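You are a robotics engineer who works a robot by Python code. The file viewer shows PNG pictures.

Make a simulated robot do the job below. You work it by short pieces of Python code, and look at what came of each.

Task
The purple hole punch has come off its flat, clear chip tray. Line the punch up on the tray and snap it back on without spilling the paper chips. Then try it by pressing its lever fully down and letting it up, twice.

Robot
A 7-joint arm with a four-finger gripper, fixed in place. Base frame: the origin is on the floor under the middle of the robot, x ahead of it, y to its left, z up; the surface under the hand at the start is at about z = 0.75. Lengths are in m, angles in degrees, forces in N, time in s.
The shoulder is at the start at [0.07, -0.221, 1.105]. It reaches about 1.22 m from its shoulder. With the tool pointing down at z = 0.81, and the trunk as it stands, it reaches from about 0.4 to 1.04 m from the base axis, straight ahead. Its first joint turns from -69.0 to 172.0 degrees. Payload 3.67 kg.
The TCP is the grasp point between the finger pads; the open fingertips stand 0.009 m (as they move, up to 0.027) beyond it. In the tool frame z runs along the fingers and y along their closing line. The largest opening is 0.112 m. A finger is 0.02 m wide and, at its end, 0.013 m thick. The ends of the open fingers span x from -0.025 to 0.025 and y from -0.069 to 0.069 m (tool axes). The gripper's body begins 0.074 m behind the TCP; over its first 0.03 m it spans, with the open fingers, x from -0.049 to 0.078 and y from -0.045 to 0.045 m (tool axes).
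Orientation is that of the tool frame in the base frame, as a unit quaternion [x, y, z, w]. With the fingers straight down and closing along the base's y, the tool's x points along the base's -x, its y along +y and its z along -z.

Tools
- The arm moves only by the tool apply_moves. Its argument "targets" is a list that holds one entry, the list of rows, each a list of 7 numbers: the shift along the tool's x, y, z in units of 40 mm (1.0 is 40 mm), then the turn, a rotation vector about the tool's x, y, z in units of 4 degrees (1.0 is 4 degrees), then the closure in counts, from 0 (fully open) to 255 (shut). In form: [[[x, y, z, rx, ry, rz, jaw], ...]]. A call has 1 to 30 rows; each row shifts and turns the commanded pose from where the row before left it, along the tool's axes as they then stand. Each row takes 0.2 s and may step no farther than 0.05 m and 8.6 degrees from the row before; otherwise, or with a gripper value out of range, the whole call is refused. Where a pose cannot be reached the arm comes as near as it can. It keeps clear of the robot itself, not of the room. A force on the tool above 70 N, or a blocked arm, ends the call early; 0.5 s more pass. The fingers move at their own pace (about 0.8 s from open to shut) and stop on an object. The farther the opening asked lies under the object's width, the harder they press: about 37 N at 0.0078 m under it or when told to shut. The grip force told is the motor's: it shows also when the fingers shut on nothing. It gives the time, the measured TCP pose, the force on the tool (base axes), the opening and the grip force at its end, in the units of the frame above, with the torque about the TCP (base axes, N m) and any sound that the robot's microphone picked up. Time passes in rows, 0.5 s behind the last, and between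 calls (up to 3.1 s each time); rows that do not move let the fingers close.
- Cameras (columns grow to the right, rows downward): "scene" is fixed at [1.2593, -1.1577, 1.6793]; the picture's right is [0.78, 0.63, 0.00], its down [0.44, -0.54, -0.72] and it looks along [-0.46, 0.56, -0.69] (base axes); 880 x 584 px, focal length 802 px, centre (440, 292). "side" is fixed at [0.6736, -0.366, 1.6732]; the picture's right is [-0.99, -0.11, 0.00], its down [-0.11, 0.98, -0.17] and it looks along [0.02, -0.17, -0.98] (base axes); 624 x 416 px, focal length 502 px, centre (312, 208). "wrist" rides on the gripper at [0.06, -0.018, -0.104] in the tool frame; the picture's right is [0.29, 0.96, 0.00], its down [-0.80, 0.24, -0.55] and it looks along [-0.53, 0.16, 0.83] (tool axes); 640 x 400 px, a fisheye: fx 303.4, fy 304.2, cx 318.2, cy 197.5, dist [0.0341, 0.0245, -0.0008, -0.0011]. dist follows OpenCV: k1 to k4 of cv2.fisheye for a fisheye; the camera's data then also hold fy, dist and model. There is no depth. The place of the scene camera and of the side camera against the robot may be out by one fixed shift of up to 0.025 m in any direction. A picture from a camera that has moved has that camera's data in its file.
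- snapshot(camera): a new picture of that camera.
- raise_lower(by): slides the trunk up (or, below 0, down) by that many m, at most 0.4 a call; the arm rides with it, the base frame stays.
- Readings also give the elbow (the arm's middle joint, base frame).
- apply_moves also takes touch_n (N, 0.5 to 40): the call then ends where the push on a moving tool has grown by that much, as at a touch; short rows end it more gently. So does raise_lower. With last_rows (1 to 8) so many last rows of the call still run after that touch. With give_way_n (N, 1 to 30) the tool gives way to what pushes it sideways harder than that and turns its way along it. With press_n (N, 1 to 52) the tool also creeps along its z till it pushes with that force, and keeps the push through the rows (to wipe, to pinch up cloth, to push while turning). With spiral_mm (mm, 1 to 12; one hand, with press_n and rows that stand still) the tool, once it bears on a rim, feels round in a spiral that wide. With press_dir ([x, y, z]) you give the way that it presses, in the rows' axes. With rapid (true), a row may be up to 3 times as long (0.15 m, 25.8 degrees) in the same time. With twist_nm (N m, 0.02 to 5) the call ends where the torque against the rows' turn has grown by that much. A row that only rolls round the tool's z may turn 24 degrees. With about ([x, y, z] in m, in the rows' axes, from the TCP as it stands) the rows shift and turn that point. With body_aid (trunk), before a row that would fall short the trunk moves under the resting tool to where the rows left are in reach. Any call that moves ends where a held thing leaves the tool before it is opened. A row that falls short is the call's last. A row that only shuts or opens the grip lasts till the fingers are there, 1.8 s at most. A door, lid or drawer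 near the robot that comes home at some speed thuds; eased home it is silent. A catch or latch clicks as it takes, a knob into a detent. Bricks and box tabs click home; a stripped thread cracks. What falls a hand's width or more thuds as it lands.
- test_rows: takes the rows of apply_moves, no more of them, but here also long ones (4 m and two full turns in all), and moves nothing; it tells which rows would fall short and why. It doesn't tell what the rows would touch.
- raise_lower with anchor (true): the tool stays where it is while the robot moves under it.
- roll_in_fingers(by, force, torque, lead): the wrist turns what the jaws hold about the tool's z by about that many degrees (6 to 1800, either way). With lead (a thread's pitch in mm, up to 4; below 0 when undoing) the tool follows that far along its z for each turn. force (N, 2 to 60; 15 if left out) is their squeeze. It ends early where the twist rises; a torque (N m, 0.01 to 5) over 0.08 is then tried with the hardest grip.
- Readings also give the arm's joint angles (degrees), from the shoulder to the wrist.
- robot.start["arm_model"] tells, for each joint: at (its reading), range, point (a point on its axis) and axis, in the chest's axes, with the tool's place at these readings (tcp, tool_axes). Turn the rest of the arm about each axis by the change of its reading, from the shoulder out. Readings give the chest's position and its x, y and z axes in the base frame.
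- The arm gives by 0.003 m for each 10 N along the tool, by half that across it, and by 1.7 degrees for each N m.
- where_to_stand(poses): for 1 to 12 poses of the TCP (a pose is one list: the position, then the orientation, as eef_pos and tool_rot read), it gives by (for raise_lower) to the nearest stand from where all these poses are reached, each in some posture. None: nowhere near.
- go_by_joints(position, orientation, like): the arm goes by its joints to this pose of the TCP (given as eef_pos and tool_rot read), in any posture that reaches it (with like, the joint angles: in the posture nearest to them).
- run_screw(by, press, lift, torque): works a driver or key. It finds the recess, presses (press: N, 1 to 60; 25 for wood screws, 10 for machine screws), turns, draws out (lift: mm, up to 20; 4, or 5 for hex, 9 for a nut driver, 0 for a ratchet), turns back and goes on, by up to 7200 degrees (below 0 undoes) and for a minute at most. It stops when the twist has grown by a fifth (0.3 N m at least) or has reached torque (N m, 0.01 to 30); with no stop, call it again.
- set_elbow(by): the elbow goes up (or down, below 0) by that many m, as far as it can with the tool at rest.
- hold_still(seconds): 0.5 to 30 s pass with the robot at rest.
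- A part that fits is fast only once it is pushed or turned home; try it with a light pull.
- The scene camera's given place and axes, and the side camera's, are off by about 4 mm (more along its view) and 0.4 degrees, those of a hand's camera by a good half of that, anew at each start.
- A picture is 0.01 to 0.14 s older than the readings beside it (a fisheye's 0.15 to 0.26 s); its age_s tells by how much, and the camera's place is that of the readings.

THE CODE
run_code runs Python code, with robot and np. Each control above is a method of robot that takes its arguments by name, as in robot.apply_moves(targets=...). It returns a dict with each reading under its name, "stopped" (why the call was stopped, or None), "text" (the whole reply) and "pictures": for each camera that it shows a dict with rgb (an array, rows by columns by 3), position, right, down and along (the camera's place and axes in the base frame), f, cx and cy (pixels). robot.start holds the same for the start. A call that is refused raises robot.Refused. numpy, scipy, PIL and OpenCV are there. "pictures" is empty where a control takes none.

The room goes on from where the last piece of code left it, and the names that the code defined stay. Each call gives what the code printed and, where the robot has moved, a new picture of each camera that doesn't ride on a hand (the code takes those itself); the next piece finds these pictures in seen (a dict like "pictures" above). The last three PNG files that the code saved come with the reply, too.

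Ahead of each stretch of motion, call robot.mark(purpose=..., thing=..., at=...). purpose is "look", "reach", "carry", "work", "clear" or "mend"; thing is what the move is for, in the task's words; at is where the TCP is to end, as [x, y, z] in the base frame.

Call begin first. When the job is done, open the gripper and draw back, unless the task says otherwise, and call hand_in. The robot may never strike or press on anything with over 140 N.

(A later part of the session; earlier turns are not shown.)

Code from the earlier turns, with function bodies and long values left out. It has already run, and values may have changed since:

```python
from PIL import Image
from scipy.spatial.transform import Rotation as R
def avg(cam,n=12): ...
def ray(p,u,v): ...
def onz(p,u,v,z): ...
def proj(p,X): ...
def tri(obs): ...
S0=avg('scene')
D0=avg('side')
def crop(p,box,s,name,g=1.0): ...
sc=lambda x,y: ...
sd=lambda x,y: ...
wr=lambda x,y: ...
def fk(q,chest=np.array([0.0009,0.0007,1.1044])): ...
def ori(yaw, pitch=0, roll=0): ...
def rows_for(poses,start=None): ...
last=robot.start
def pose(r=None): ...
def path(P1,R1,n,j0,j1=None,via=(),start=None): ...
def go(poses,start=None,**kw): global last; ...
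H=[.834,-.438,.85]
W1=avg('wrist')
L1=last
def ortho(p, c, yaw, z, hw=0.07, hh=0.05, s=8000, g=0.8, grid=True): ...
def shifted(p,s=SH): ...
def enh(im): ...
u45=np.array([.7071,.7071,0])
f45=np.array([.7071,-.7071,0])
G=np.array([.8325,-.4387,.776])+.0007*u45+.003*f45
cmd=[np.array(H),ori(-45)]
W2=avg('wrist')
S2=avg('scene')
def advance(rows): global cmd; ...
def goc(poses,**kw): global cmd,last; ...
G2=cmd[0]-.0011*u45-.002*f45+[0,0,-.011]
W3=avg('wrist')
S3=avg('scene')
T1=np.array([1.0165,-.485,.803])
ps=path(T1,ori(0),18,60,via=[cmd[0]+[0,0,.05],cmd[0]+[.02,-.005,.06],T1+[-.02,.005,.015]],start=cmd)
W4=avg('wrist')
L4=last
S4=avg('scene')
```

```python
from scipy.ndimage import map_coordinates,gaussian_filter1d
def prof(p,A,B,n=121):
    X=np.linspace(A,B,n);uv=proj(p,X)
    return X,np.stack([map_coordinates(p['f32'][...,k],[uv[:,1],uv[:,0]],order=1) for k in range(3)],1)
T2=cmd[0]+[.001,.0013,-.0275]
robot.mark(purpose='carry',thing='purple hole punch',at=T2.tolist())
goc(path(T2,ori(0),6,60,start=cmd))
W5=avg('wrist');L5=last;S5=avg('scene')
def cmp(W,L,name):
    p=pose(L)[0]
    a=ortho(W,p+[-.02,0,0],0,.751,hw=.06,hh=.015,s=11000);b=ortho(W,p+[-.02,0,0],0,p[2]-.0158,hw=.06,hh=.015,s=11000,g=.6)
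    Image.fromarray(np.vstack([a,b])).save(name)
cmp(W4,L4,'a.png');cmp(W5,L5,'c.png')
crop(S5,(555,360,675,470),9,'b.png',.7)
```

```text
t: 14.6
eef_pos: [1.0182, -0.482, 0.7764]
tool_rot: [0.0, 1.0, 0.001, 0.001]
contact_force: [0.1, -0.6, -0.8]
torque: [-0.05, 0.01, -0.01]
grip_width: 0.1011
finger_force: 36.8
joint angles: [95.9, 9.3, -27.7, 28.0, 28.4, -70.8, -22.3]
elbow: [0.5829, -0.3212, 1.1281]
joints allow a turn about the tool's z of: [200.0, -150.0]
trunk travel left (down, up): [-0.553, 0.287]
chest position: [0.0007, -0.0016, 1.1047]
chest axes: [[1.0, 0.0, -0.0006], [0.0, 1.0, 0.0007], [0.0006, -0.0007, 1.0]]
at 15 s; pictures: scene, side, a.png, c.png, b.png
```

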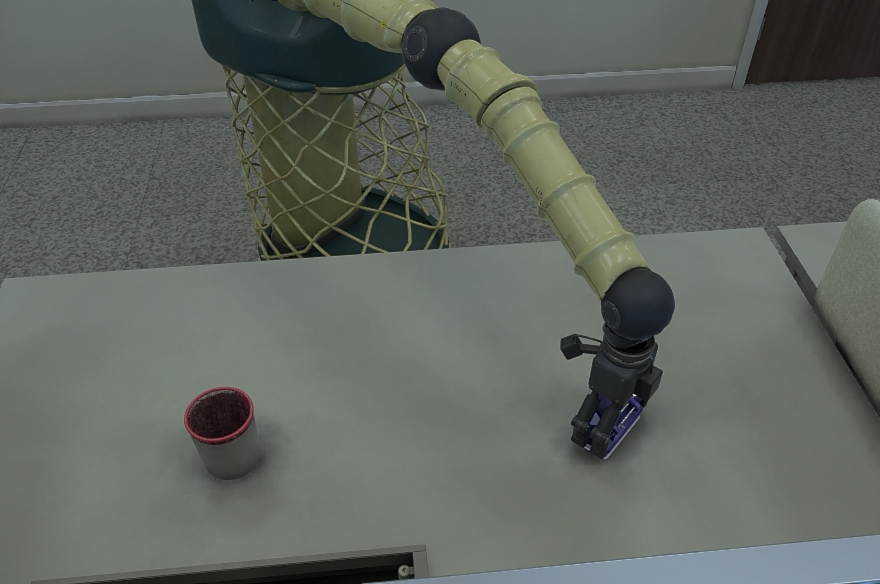

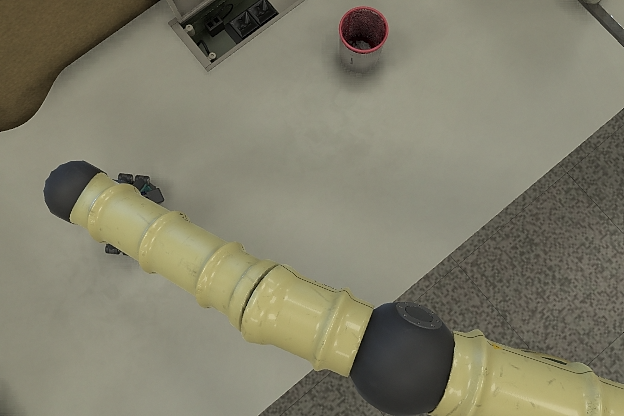

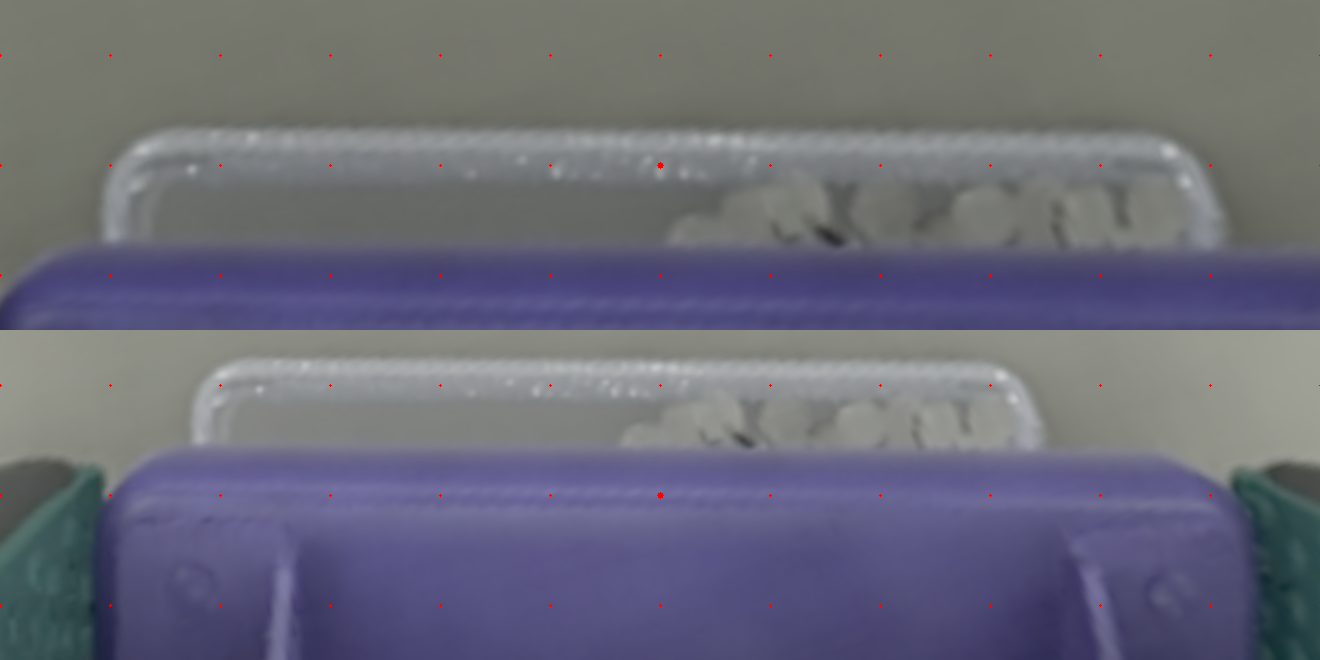

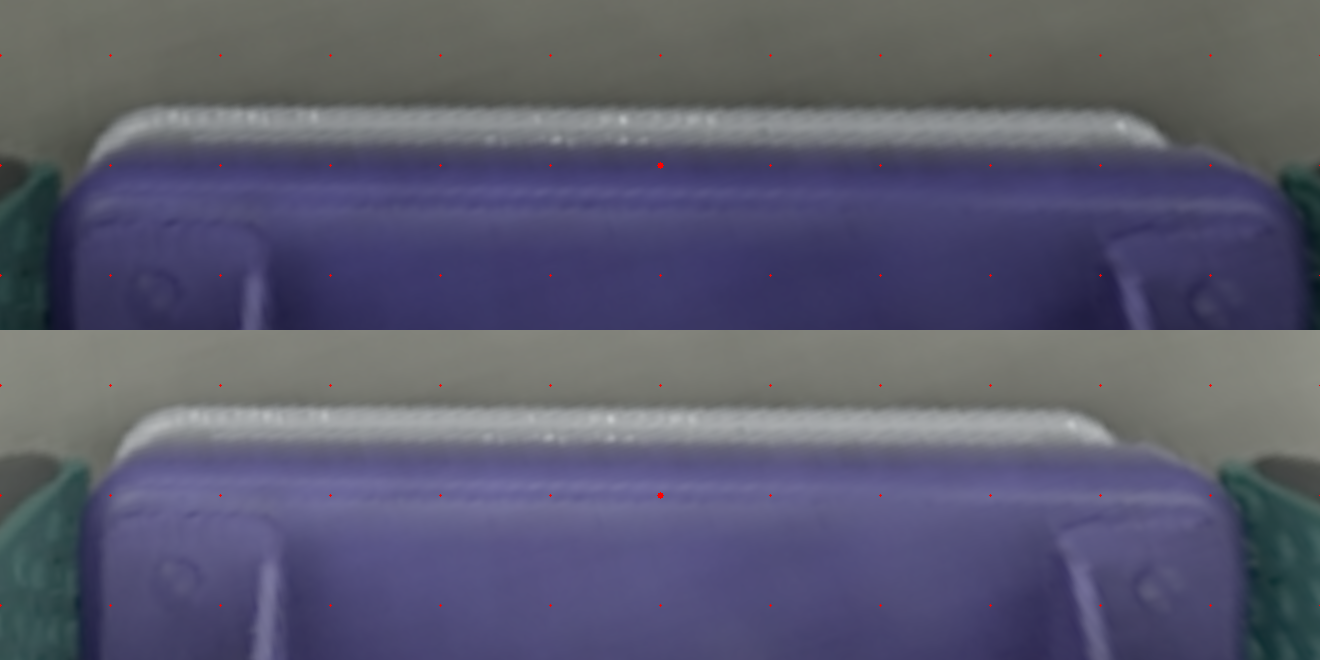

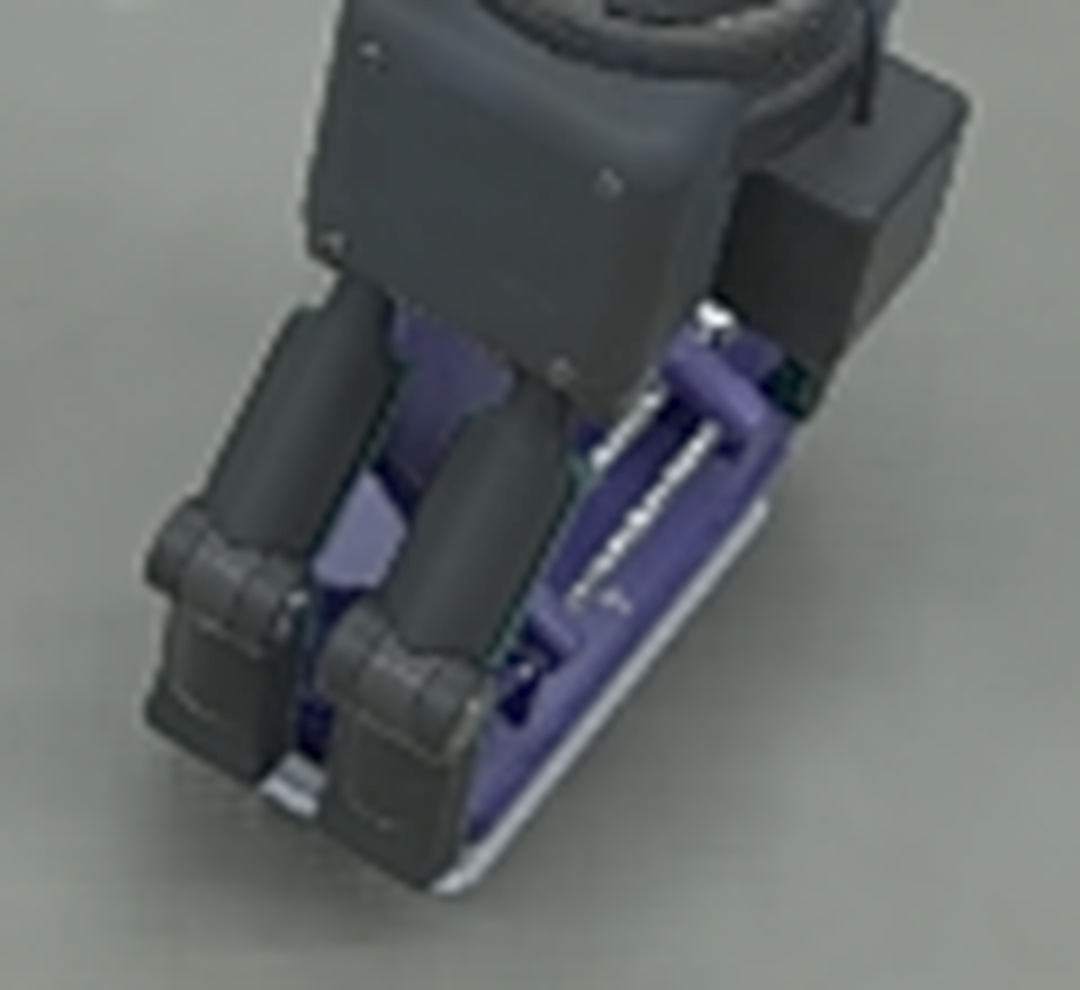

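```python
def rr(cx,cy,yaw,L,Wd,r,z,n=12):
    pts=[]
    for sx,sy,a0 in [(1,1,0),(-1,1,90),(-1,-1,180),(1,-1,270)]:
        for a in np.radians(np.linspace(a0,a0+90,n)):
            pts.append([sx*(Wd/2-r)+r*np.cos(a),sy*(L/2-r)+r*np.sin(a),0])
    return R.from_euler('z',yaw,degrees=True).apply(pts)+[cx,cy,z]
def edge(p,A,B,fn,sign):
    X,c=prof(p,np.array(A),np.array(B),161);g=sign*gaussian_filter1d(fn(c),6,order=1);i=np.argmax(g);return X[i]
blue=lambda c:c[:,2]; green=lambda c:c[:,1]; bg=lambda c:c[:,2]-c[:,1]
for W,L in [(W4,L4),(W5,L5)]:
    c=W['position']+[.06,.018,-.104];print('cam tcp',c,L['eef_pos'])
    zt=.751;zp=c[2]-(W3['position'][2]-.104-.750);print('zp',zp)
    E=np.array([edge(W,[c[0]-.029,c[1]+y,zt],[c[0]-.021,c[1]+y,zt],blue,1) for y in np.linspace(-.04,.04,30)])-c
    k=np.polyfit(E[:,1],E[:,0],1);print(' tray rear',k[1],np.degrees(k[0]))
    for d in (.001,.002,.003,.007):
        l=edge(W,[c[0]+k[1]-.05*k[0]+d,c[1]-.054,zt],[c[0]+k[1]-.05*k[0]+d,c[1]-.044,zt],green,1)-c
        r=edge(W,[c[0]+k[1]+.05*k[0]+d,c[1]+.054,zt],[c[0]+k[1]+.05*k[0]+d,c[1]+.042,zt],green,1)-c
        print('  tray',d,(l[1]+r[1])/2,r[1]-l[1])
    E=np.array([edge(W,[c[0]-.028,c[1]+y,zp],[c[0]-.021,c[1]+y,zp],green,-1) for y in np.linspace(-.04,.04,30)])-c
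    k=np.polyfit(E[:,1],E[:,0],1);print(' punch rear',k[1],np.degrees(k[0]))
    for d in (.001,.002,.003):
        l=edge(W,[c[0]+k[1]-.05*k[0]+d,c[1]-.051,zp],[c[0]+k[1]-.05*k[0]+d,c[1]-.044,zp],green,-1)-c
        r=edge(W,[c[0]+k[1]+.05*k[0]+d,c[1]+.052,zp],[c[0]+k[1]+.05*k[0]+d,c[1]+.044,zp],green,-1)-c
        print('  punch',d,(l[1]+r[1])/2,r[1]-l[1])
    l=edge(W,[c[0]-.012,c[1]-.055,zp+.005],[c[0]-.012,c[1]-.046,zp+.005],bg,1)-c
    r=edge(W,[c[0]-.012,c[1]+.055,zp+.005],[c[0]-.012,c[1]+.046,zp+.005],bg,1)-c
    print('  punch ends',(l[1]+r[1])/2,r[1]-l[1])
# front edges in the scene camera
for S,W in[(S4,W4),(S5,W5)]:
    s=shifted(S);zp=W['position'][2]-(W3['position'][2]-.750)
    print('front tray',np.mean([edge(s,[1.05,y,.7505],[1.04,y,.7505],blue,1)[0] for y in np.linspace(-.52,-.45,30)]),
     'punch',np.mean([edge(s,[1.0465,y,zp],[1.038,y,zp],green,-1)[0] for y in np.linspace(-.52,-.45,30)]))
```

```text
cam tcp [ 1.0153 -0.4831  0.8039] [1.0163, -0.484, 0.8047]
zp 0.7876000000000001
 tray rear -0.022058333333333343 0.2580620391778467
  tray 0.001 -0.0011000000000000176 0.0943
  tray 0.002 -0.0007000000000000062 0.09634999999999999
  tray 0.003 -0.001112500000000044 0.09852500000000003
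  tray 0.007 -0.000737500000000002 0.10152499999999998
 punch rear -0.023457291666666692 0.18658670939216437
  punch 0.001 -0.000565625000000014 0.09203125000000001
  punch 0.002 -0.00014687500000004627 0.09549375000000004
  punch 0.003 -5.9375000000028155e-05 0.09881875000000007
  punch ends -8.43750000000254e-05 0.10240625000000003
cam tcp [ 1.0165 -0.4825  0.7759] [1.0182, -0.482, 0.7764]
zp 0.7596
 tray rear -0.023363333333333333 0.26938257625912326
  tray 0.001 -0.0018312500000000065 0.09321250000000003
  tray 0.002 -0.0019062500000000537 0.09531250000000002
  tray 0.003 -0.0019562500000000482 0.09721250000000003
  tray 0.007 -0.004943749999999997 0.0974875
 punch rear -0.02291479166666669 0.158285366689074
  punch 0.001 -0.0009781250000000241 0.09365625000000005
  punch 0.002 -0.0004593750000000396 0.09591875000000005
  punch 0.003 0.0002499999999999447 0.09970000000000007
  punch ends 2.8124999999962208e-05 0.10240625000000009
front tray 1.0443416666666667 punch 1.042165
front tray 1.0444083333333334 punch 1.0441093750000001
at 15 s; pictures: none, as the robot has not moved
```

```python
T3=cmd[0]+[-.0002,-.0014,-.002]
robot.mark(purpose='carry',thing='purple hole punch',at=[T3[0],T3[1],.767])
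ps=[(cmd[0]+[-.0002,-.001,-.001],ori(0),60)]+[(T3+[0,0,-.001*i],ori(0),60) for i in range(0,10)]
print(T3)
goc(ps,touch_n=4)
W6=avg('wrist');L6=last;S6=avg('scene')
crop(W6,(170,60,490,290),4,'a.png',.8)
cmp(W6,L6,'c.png')
crop(S6,(555,360,675,470),9,'b.png',.7)
print(W6['position']+[.06,.018,-.104])
```

```text
[ 1.0173 -0.4851  0.7735]
t: 17.5
eef_pos: [1.0171, -0.4832, 0.768]
tool_rot: [0.0, 1.0, 0.001, 0.001]
contact_force: [0.5, -0.7, -0.8]
torque: [0.03, 0.02, 0.01]
grip_width: 0.1011
finger_force: 36.8
joint angles: [95.3, 9.5, -27.5, 27.6, 28.3, -70.6, -22.3]
elbow: [0.5787, -0.3229, 1.1209]
joints allow a turn about the tool's z of: [200.0, -160.0]
trunk travel left (down, up): [-0.553, 0.287]
chest position: [0.0005, -0.0015, 1.1046]
chest axes: [[1.0, 0.0, -0.0004], [0.0, 1.0, 0.0006], [0.0004, -0.0006, 1.0]]
heard: snap
stopped in row 11: the force on the tool changed by as much as was asked; the commanded pose now lies on the row's line, as far along as the tool got
[ 1.0161 -0.4837  0.768 ]
at 17 s; pictures: scene, side, a.png, c.png, b.png
```

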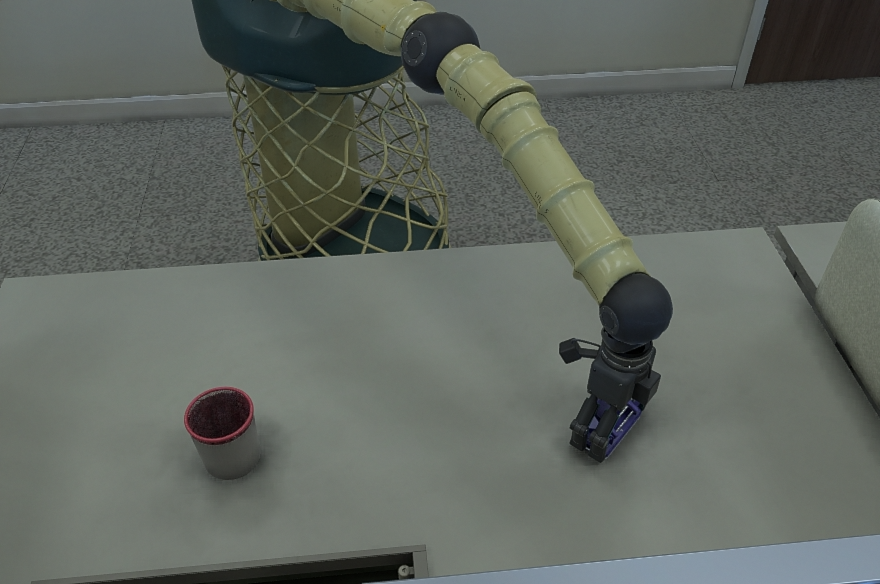

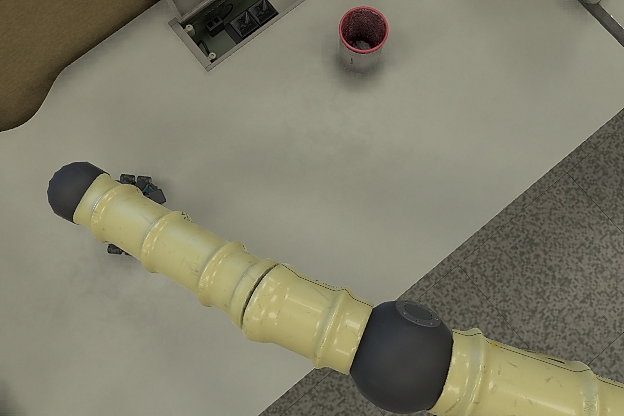

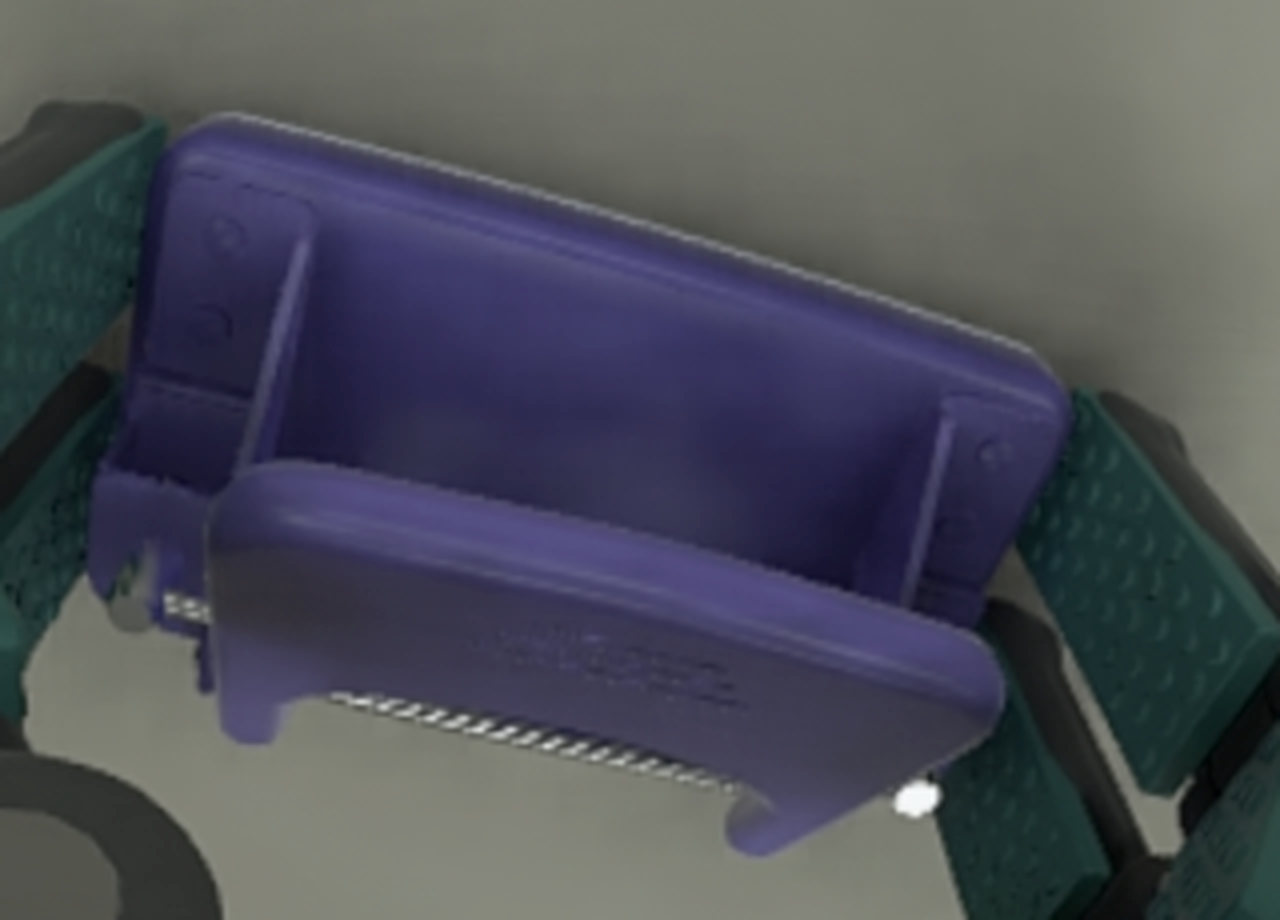

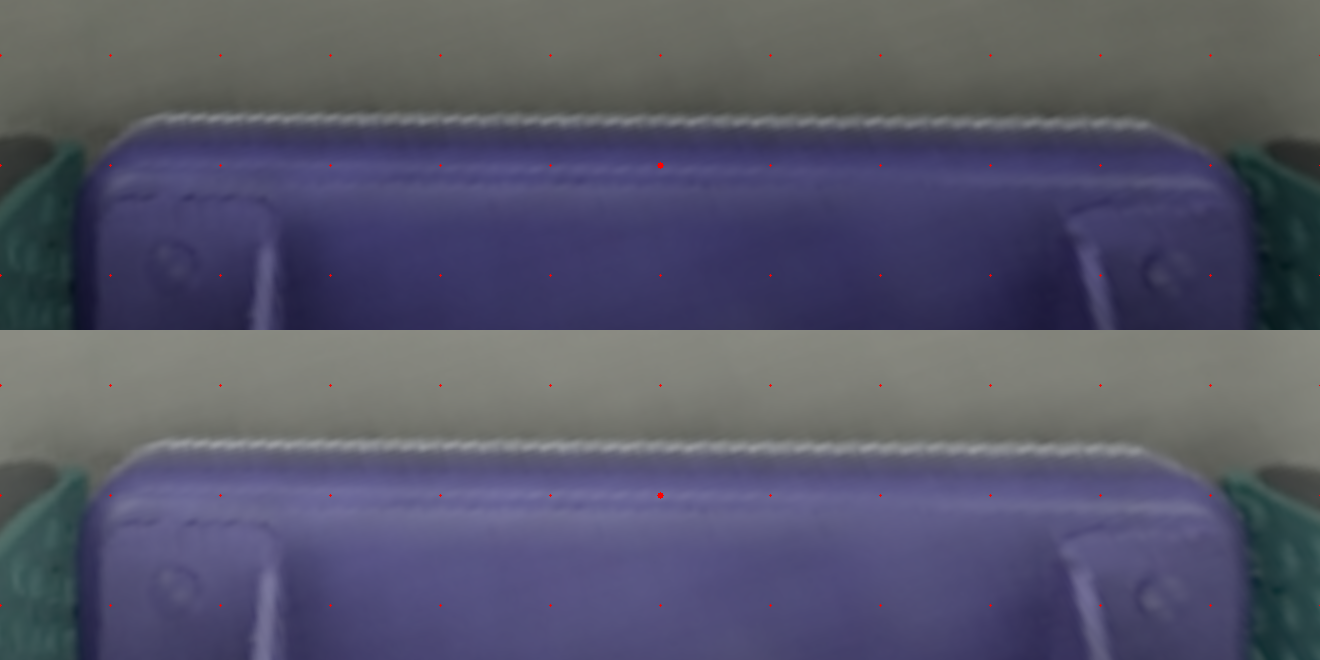

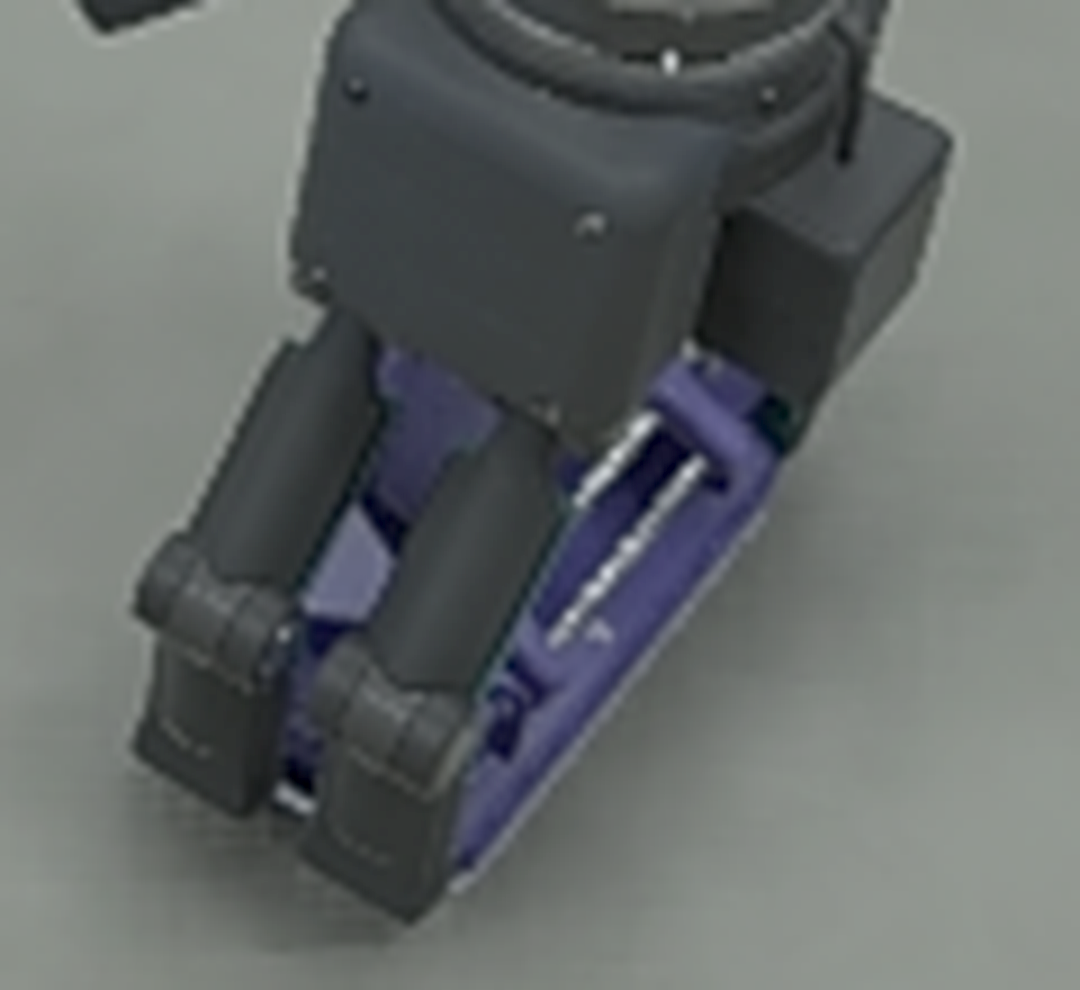

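```python
robot.mark(purpose='work',thing='purple hole punch',at=[1.017,-.484,.767])
last=robot.apply_moves(targets=[[[0,0,0,0,0,0,60]]*5],press_n=25);print(last['text'])
W7=avg('wrist',4);L7=last
crop(W7,(170,60,490,290),4,'a.png',.8)
print(W7['position']+[.06,.018,-.104])
```

```text
t: 18.8
eef_pos: [1.0176, -0.4837, 0.7651]
tool_rot: [0.001, 1.0, -0.001, 0.004]
contact_force: [-1.5, -1.9, 21.2]
mean force: [-1.6, -0.61, 16.1]
torque: [0.41, -0.04, -0.17]
grip_width: 0.1007
finger_force: 36.3
joint angles: [94.6, 9.7, -27.3, 26.6, 28.2, -70.5, -21.9]
elbow: [0.584, -0.3267, 1.1143]
joints allow a turn about the tool's z of: [200.0, -150.0]
trunk travel left (down, up): [-0.553, 0.287]
chest position: [-0.0007, 0.0004, 1.1053]
chest axes: [[1.0, -0.0002, 0.0015], [0.0002, 1.0, -0.0003], [-0.0015, 0.0003, 1.0]]
[ 1.0155 -0.4837  0.765 ]
at 19 s; pictures: scene, side, a.png
```

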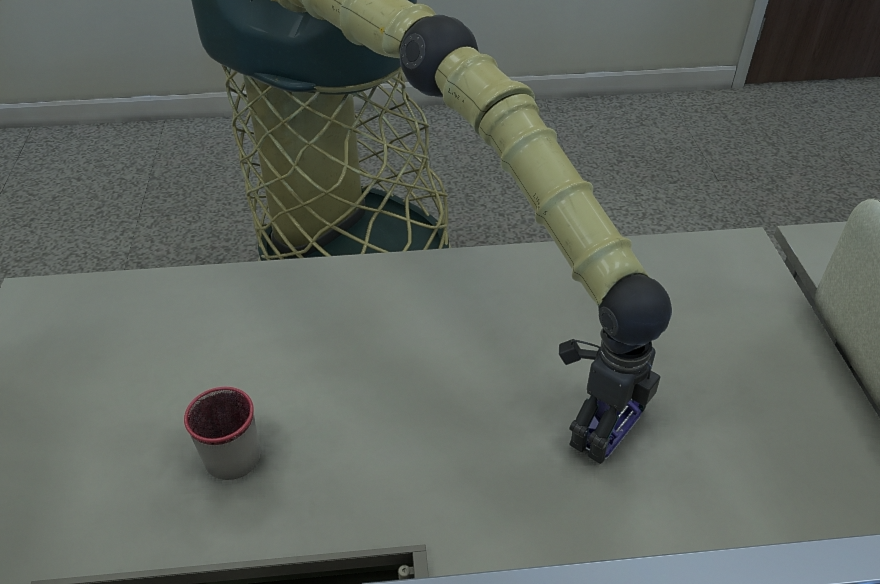

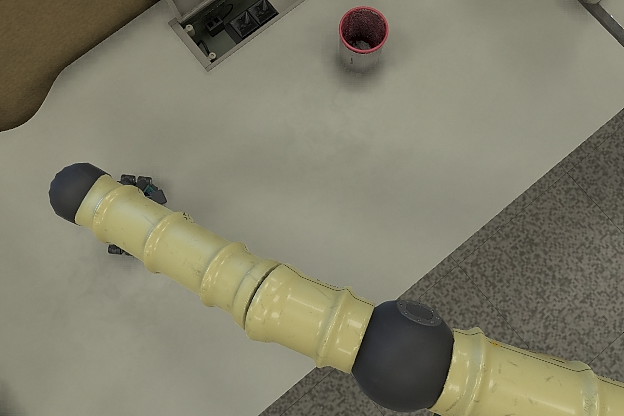

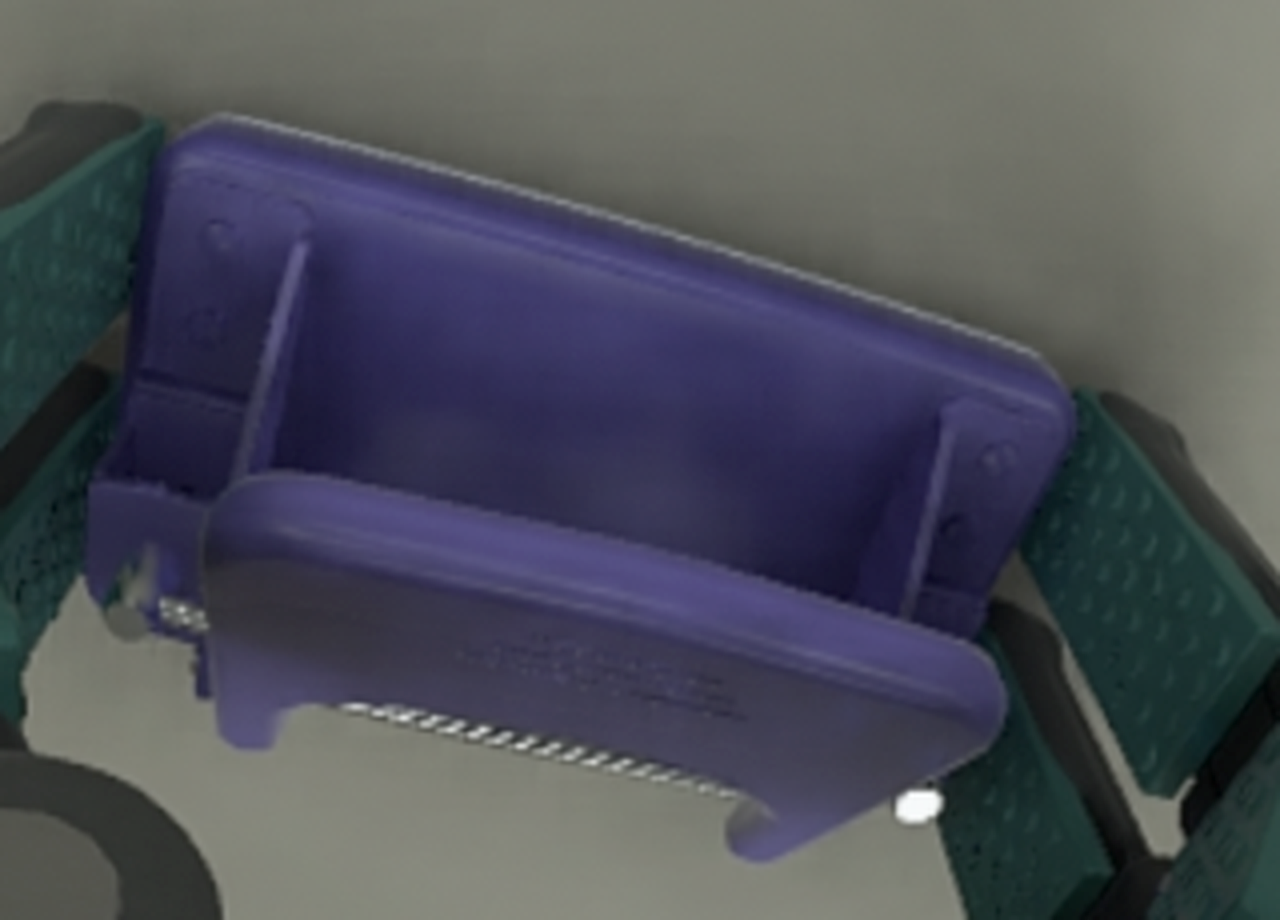

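```python
robot.mark(purpose='work',thing='purple hole punch',at=[1.017,-.484,.774])
last=robot.apply_moves(targets=[[[0,0,-d/40,0,0,0,60] for d in (3,4,4,2,1)]]);print(last['text'])
W8=avg('wrist',6);L8=last;S8=avg('scene',6)
crop(W8,(170,60,490,290),4,'a.png',.8)
crop(S8,(555,360,675,470),9,'b.png',.7)
print(W8['position']+[.06,.018,-.104])
```

```text
t: 20.1
eef_pos: [1.0159, -0.4843, 0.7686]
tool_rot: [0.0, 1.0, 0.001, 0.001]
contact_force: [1.1, -0.5, -2.7]
torque: [0.02, 0.0, -0.02]
grip_width: 0.1007
finger_force: 36.8
joint angles: [95.5, 9.5, -27.1, 28.0, 28.0, -70.3, -22.3]
elbow: [0.5827, -0.3234, 1.1205]
joints allow a turn about the tool's z of: [200.0, -160.0]
trunk travel left (down, up): [-0.553, 0.287]
chest position: [-0.0002, 0.0005, 1.1045]
chest axes: [[1.0, -0.0001, -0.0004], [0.0001, 1.0, 0.0005], [0.0004, -0.0005, 1.0]]
[ 1.0143 -0.4853  0.7698]
at 20 s; pictures: scene, side, a.png, b.png
```

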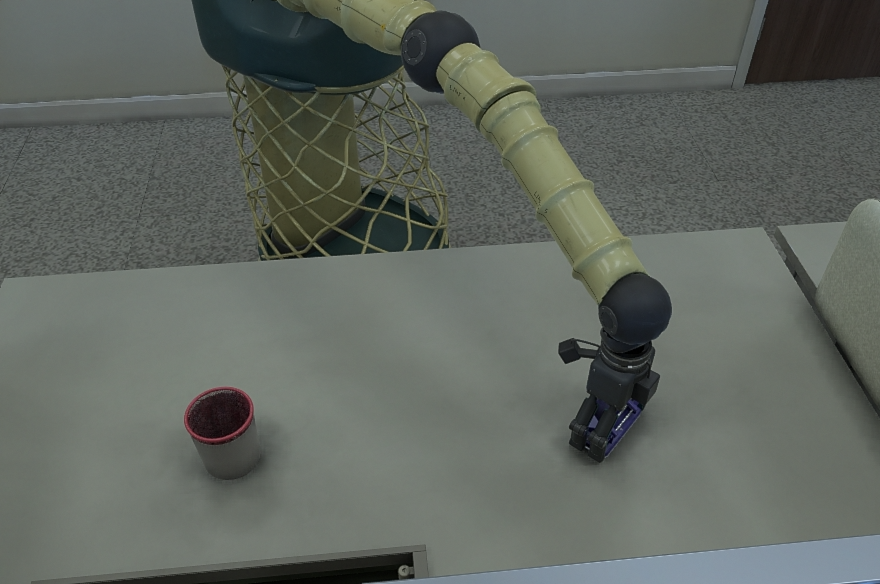

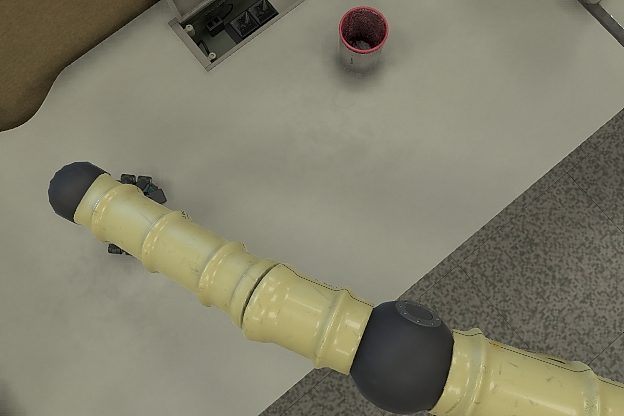

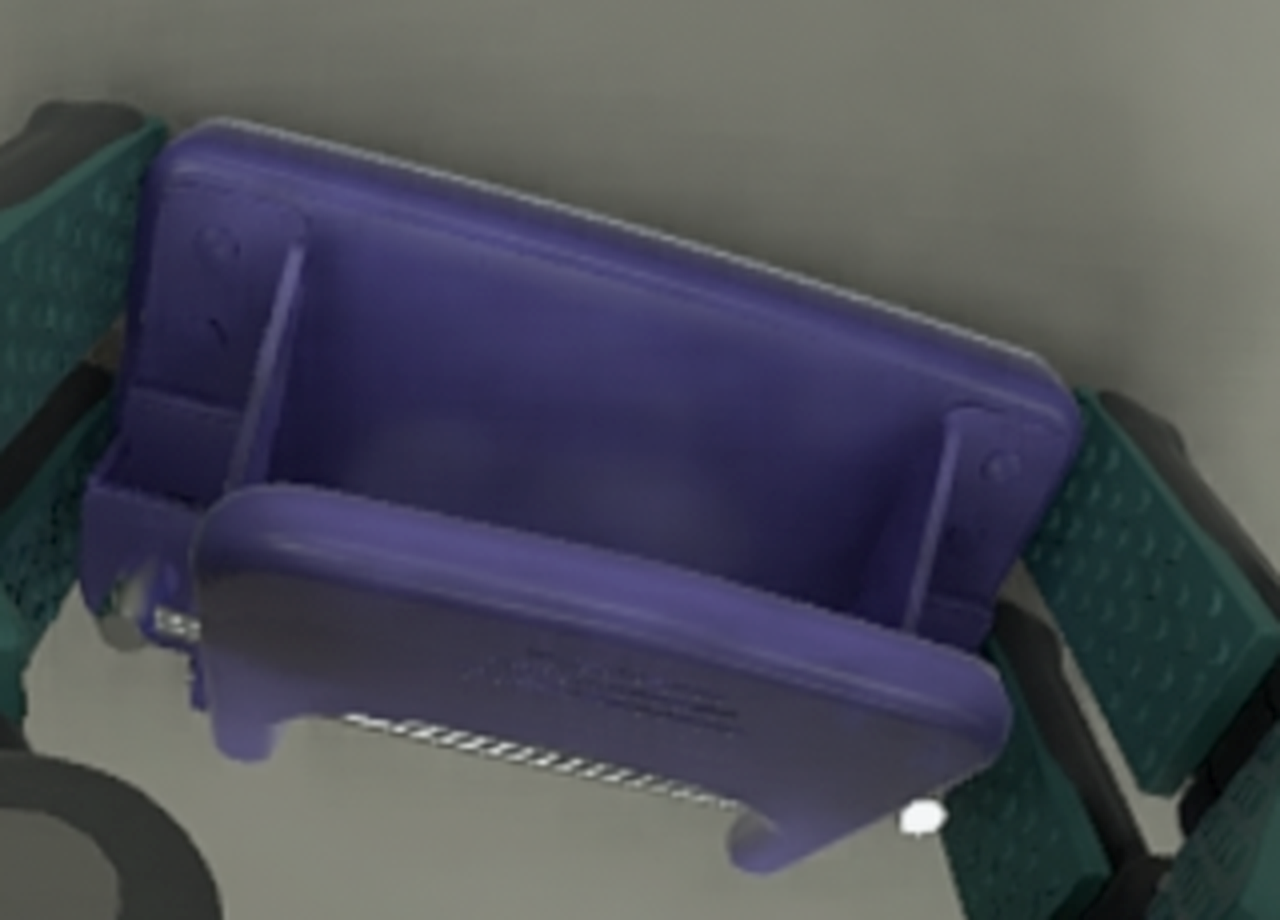

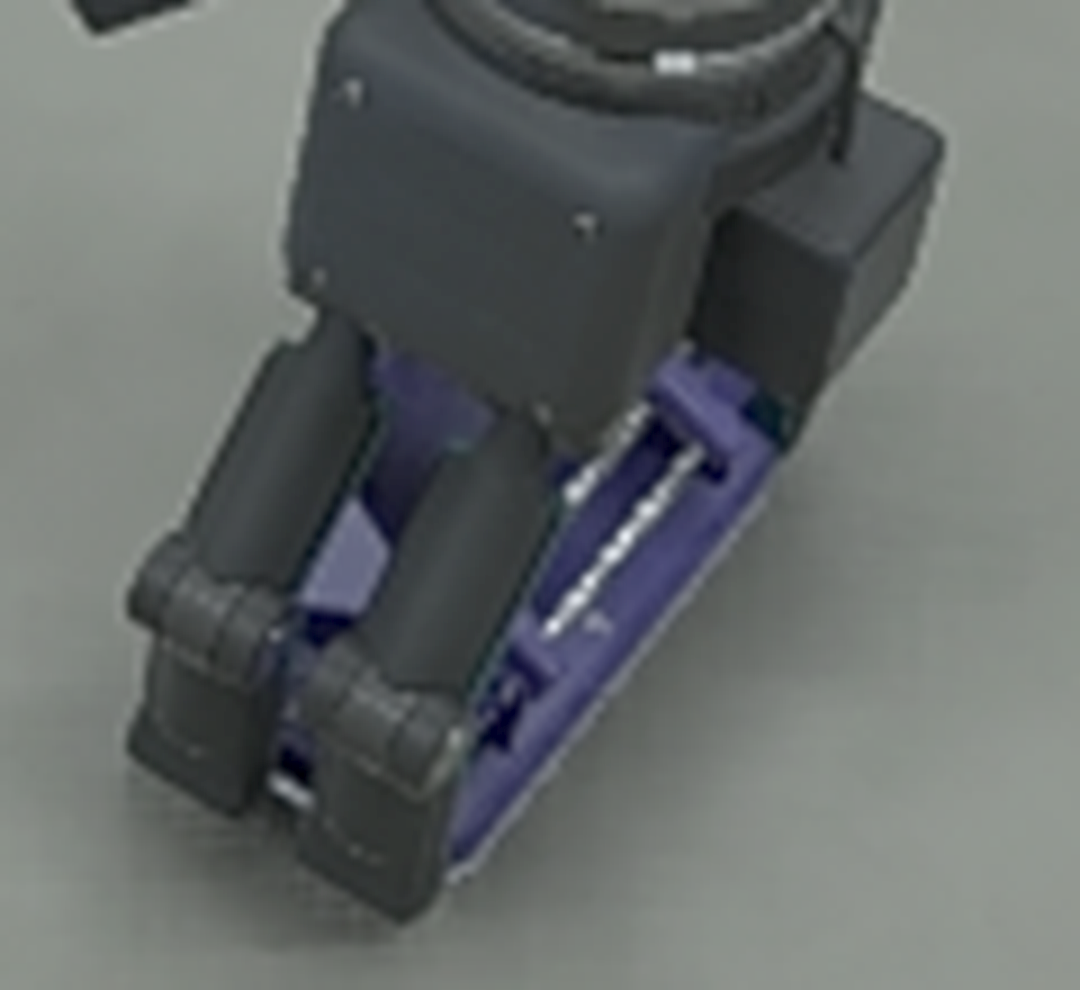

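```python
robot.mark(purpose='carry',thing='purple hole punch',at=[1.016,-.4845,.765])
last=robot.apply_moves(targets=[[[0,0,d/40,0,0,0,60] for d in (1.5,1.5,1,1,.7)]],touch_n=3);print(last['text'])
W9=avg('wrist',6);L9=last
print(W9['position']+[.06,.018,-.104])
# lever geometry from the earlier pictures (punch frame)
def o2px(W,col,row):
    X=np.array([.8325,-.4387,.754])+(col-560)/8000*u45+(row-400)/8000*f45;return (W,*proj(W,X)[0])
s0=shifted(S0,np.array([.0092,-.0118,0]));d0=shifted(D0,np.array([.0095,-.0115,0]))
sc=lambda x,y:(s0,478+x/13-.5,305+y/13-.5)
C0=np.array([.8325,-.4387,0])+.0009*u45+.003*f45
for n,ob in [('text',[o2px(W1,607,470),o2px(W2,637,570),sc(565,200)]),('pin',[o2px(W1,960,623),o2px(W2,1013,682),sc(930,425)]),
  ('hinge rod',[o2px(W1,585,676),o2px(W2,595,720),sc(600,545)]),('push rod',[o2px(W1,585,608),sc(600,463)]),('arch',[o2px(W1,600,588),o2px(W2,620,677),sc(605,325)]),('arm end',[o2px(W1,330,745),sc(378,565)])]:
    X,e=tri(ob);print(n,'f %.4f u %.4f z %.4f'%((X-C0)@f45,(X-C0)@u45,X[2]),np.round(e,4))
```

```text
t: 21.3
eef_pos: [1.0186, -0.4831, 0.7666]
tool_rot: [0.0, 1.0, 0.001, 0.001]
contact_force: [0.0, 0.3, -0.5]
torque: [-0.01, 0.01, 0.0]
grip_width: 0.1007
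finger_force: 36.8
joint angles: [95.0, 9.6, -27.1, 27.3, 27.9, -70.5, -22.1]
elbow: [0.5804, -0.3261, 1.1168]
joints allow a turn about the tool's z of: [200.0, -160.0]
trunk travel left (down, up): [-0.553, 0.287]
chest position: [-0.0001, 0.0004, 1.1045]
chest axes: [[1.0, 0.0, -0.0004], [0.0, 1.0, 0.0006], [0.0004, -0.0006, 1.0]]
heard: pop
stopped in row 4: the force on the tool changed by as much as was asked; the commanded pose now lies on the row's line, as far along as the tool got
[ 1.016  -0.4827  0.7656]
text f -0.0120 u -0.0004 z 0.8035 [0.0008 0.001  0.0011]
pin f 0.0109 u 0.0397 z 0.7842 [0.0011 0.0012 0.0017]
hinge rod f 0.0194 u 0.0002 z 0.7779 [0.0009 0.0009 0.0009]
push rod f 0.0108 u 0.0007 z 0.7829 [0.0015 0.0015]
arch f 0.0019 u 0.0006 z 0.7963 [0.0015 0.002  0.0029]
arm end f 0.0248 u -0.0272 z 0.7840 [0.0008 0.0008]
at 21 s; pictures: scene, side
```

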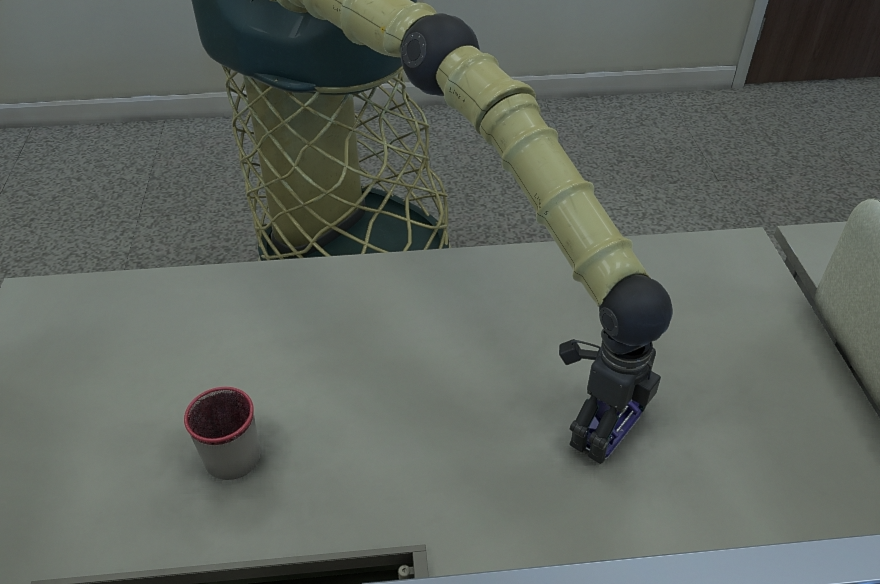

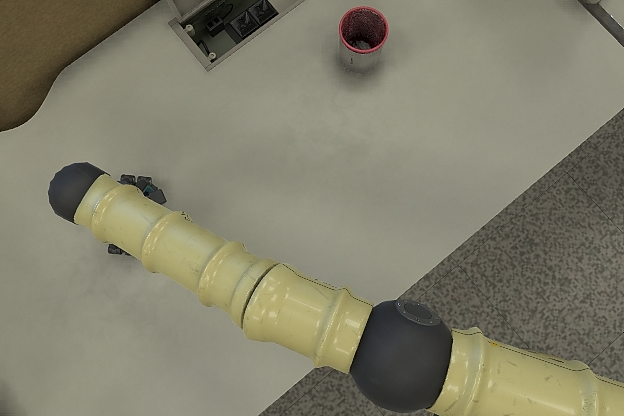

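```python
S9=avg('scene',6)
crop(W9,(170,60,490,290),4,'a.png',.8)
crop(S9,(555,360,675,470),9,'b.png',.7)
ims=[]
for W in (W3,W6,W7,W8,W9):
    q=dict(W6);q['f32']=W['f32']
    ims.append(ortho(q,[1.0161-.021,-.4837],0,.752,hw=.058,hh=.008,s=12000,g=.65))
Image.fromarray(np.vstack(ims)).save('c.png')
```

```text
at 22 s; pictures: a.png, b.png, c.png
```

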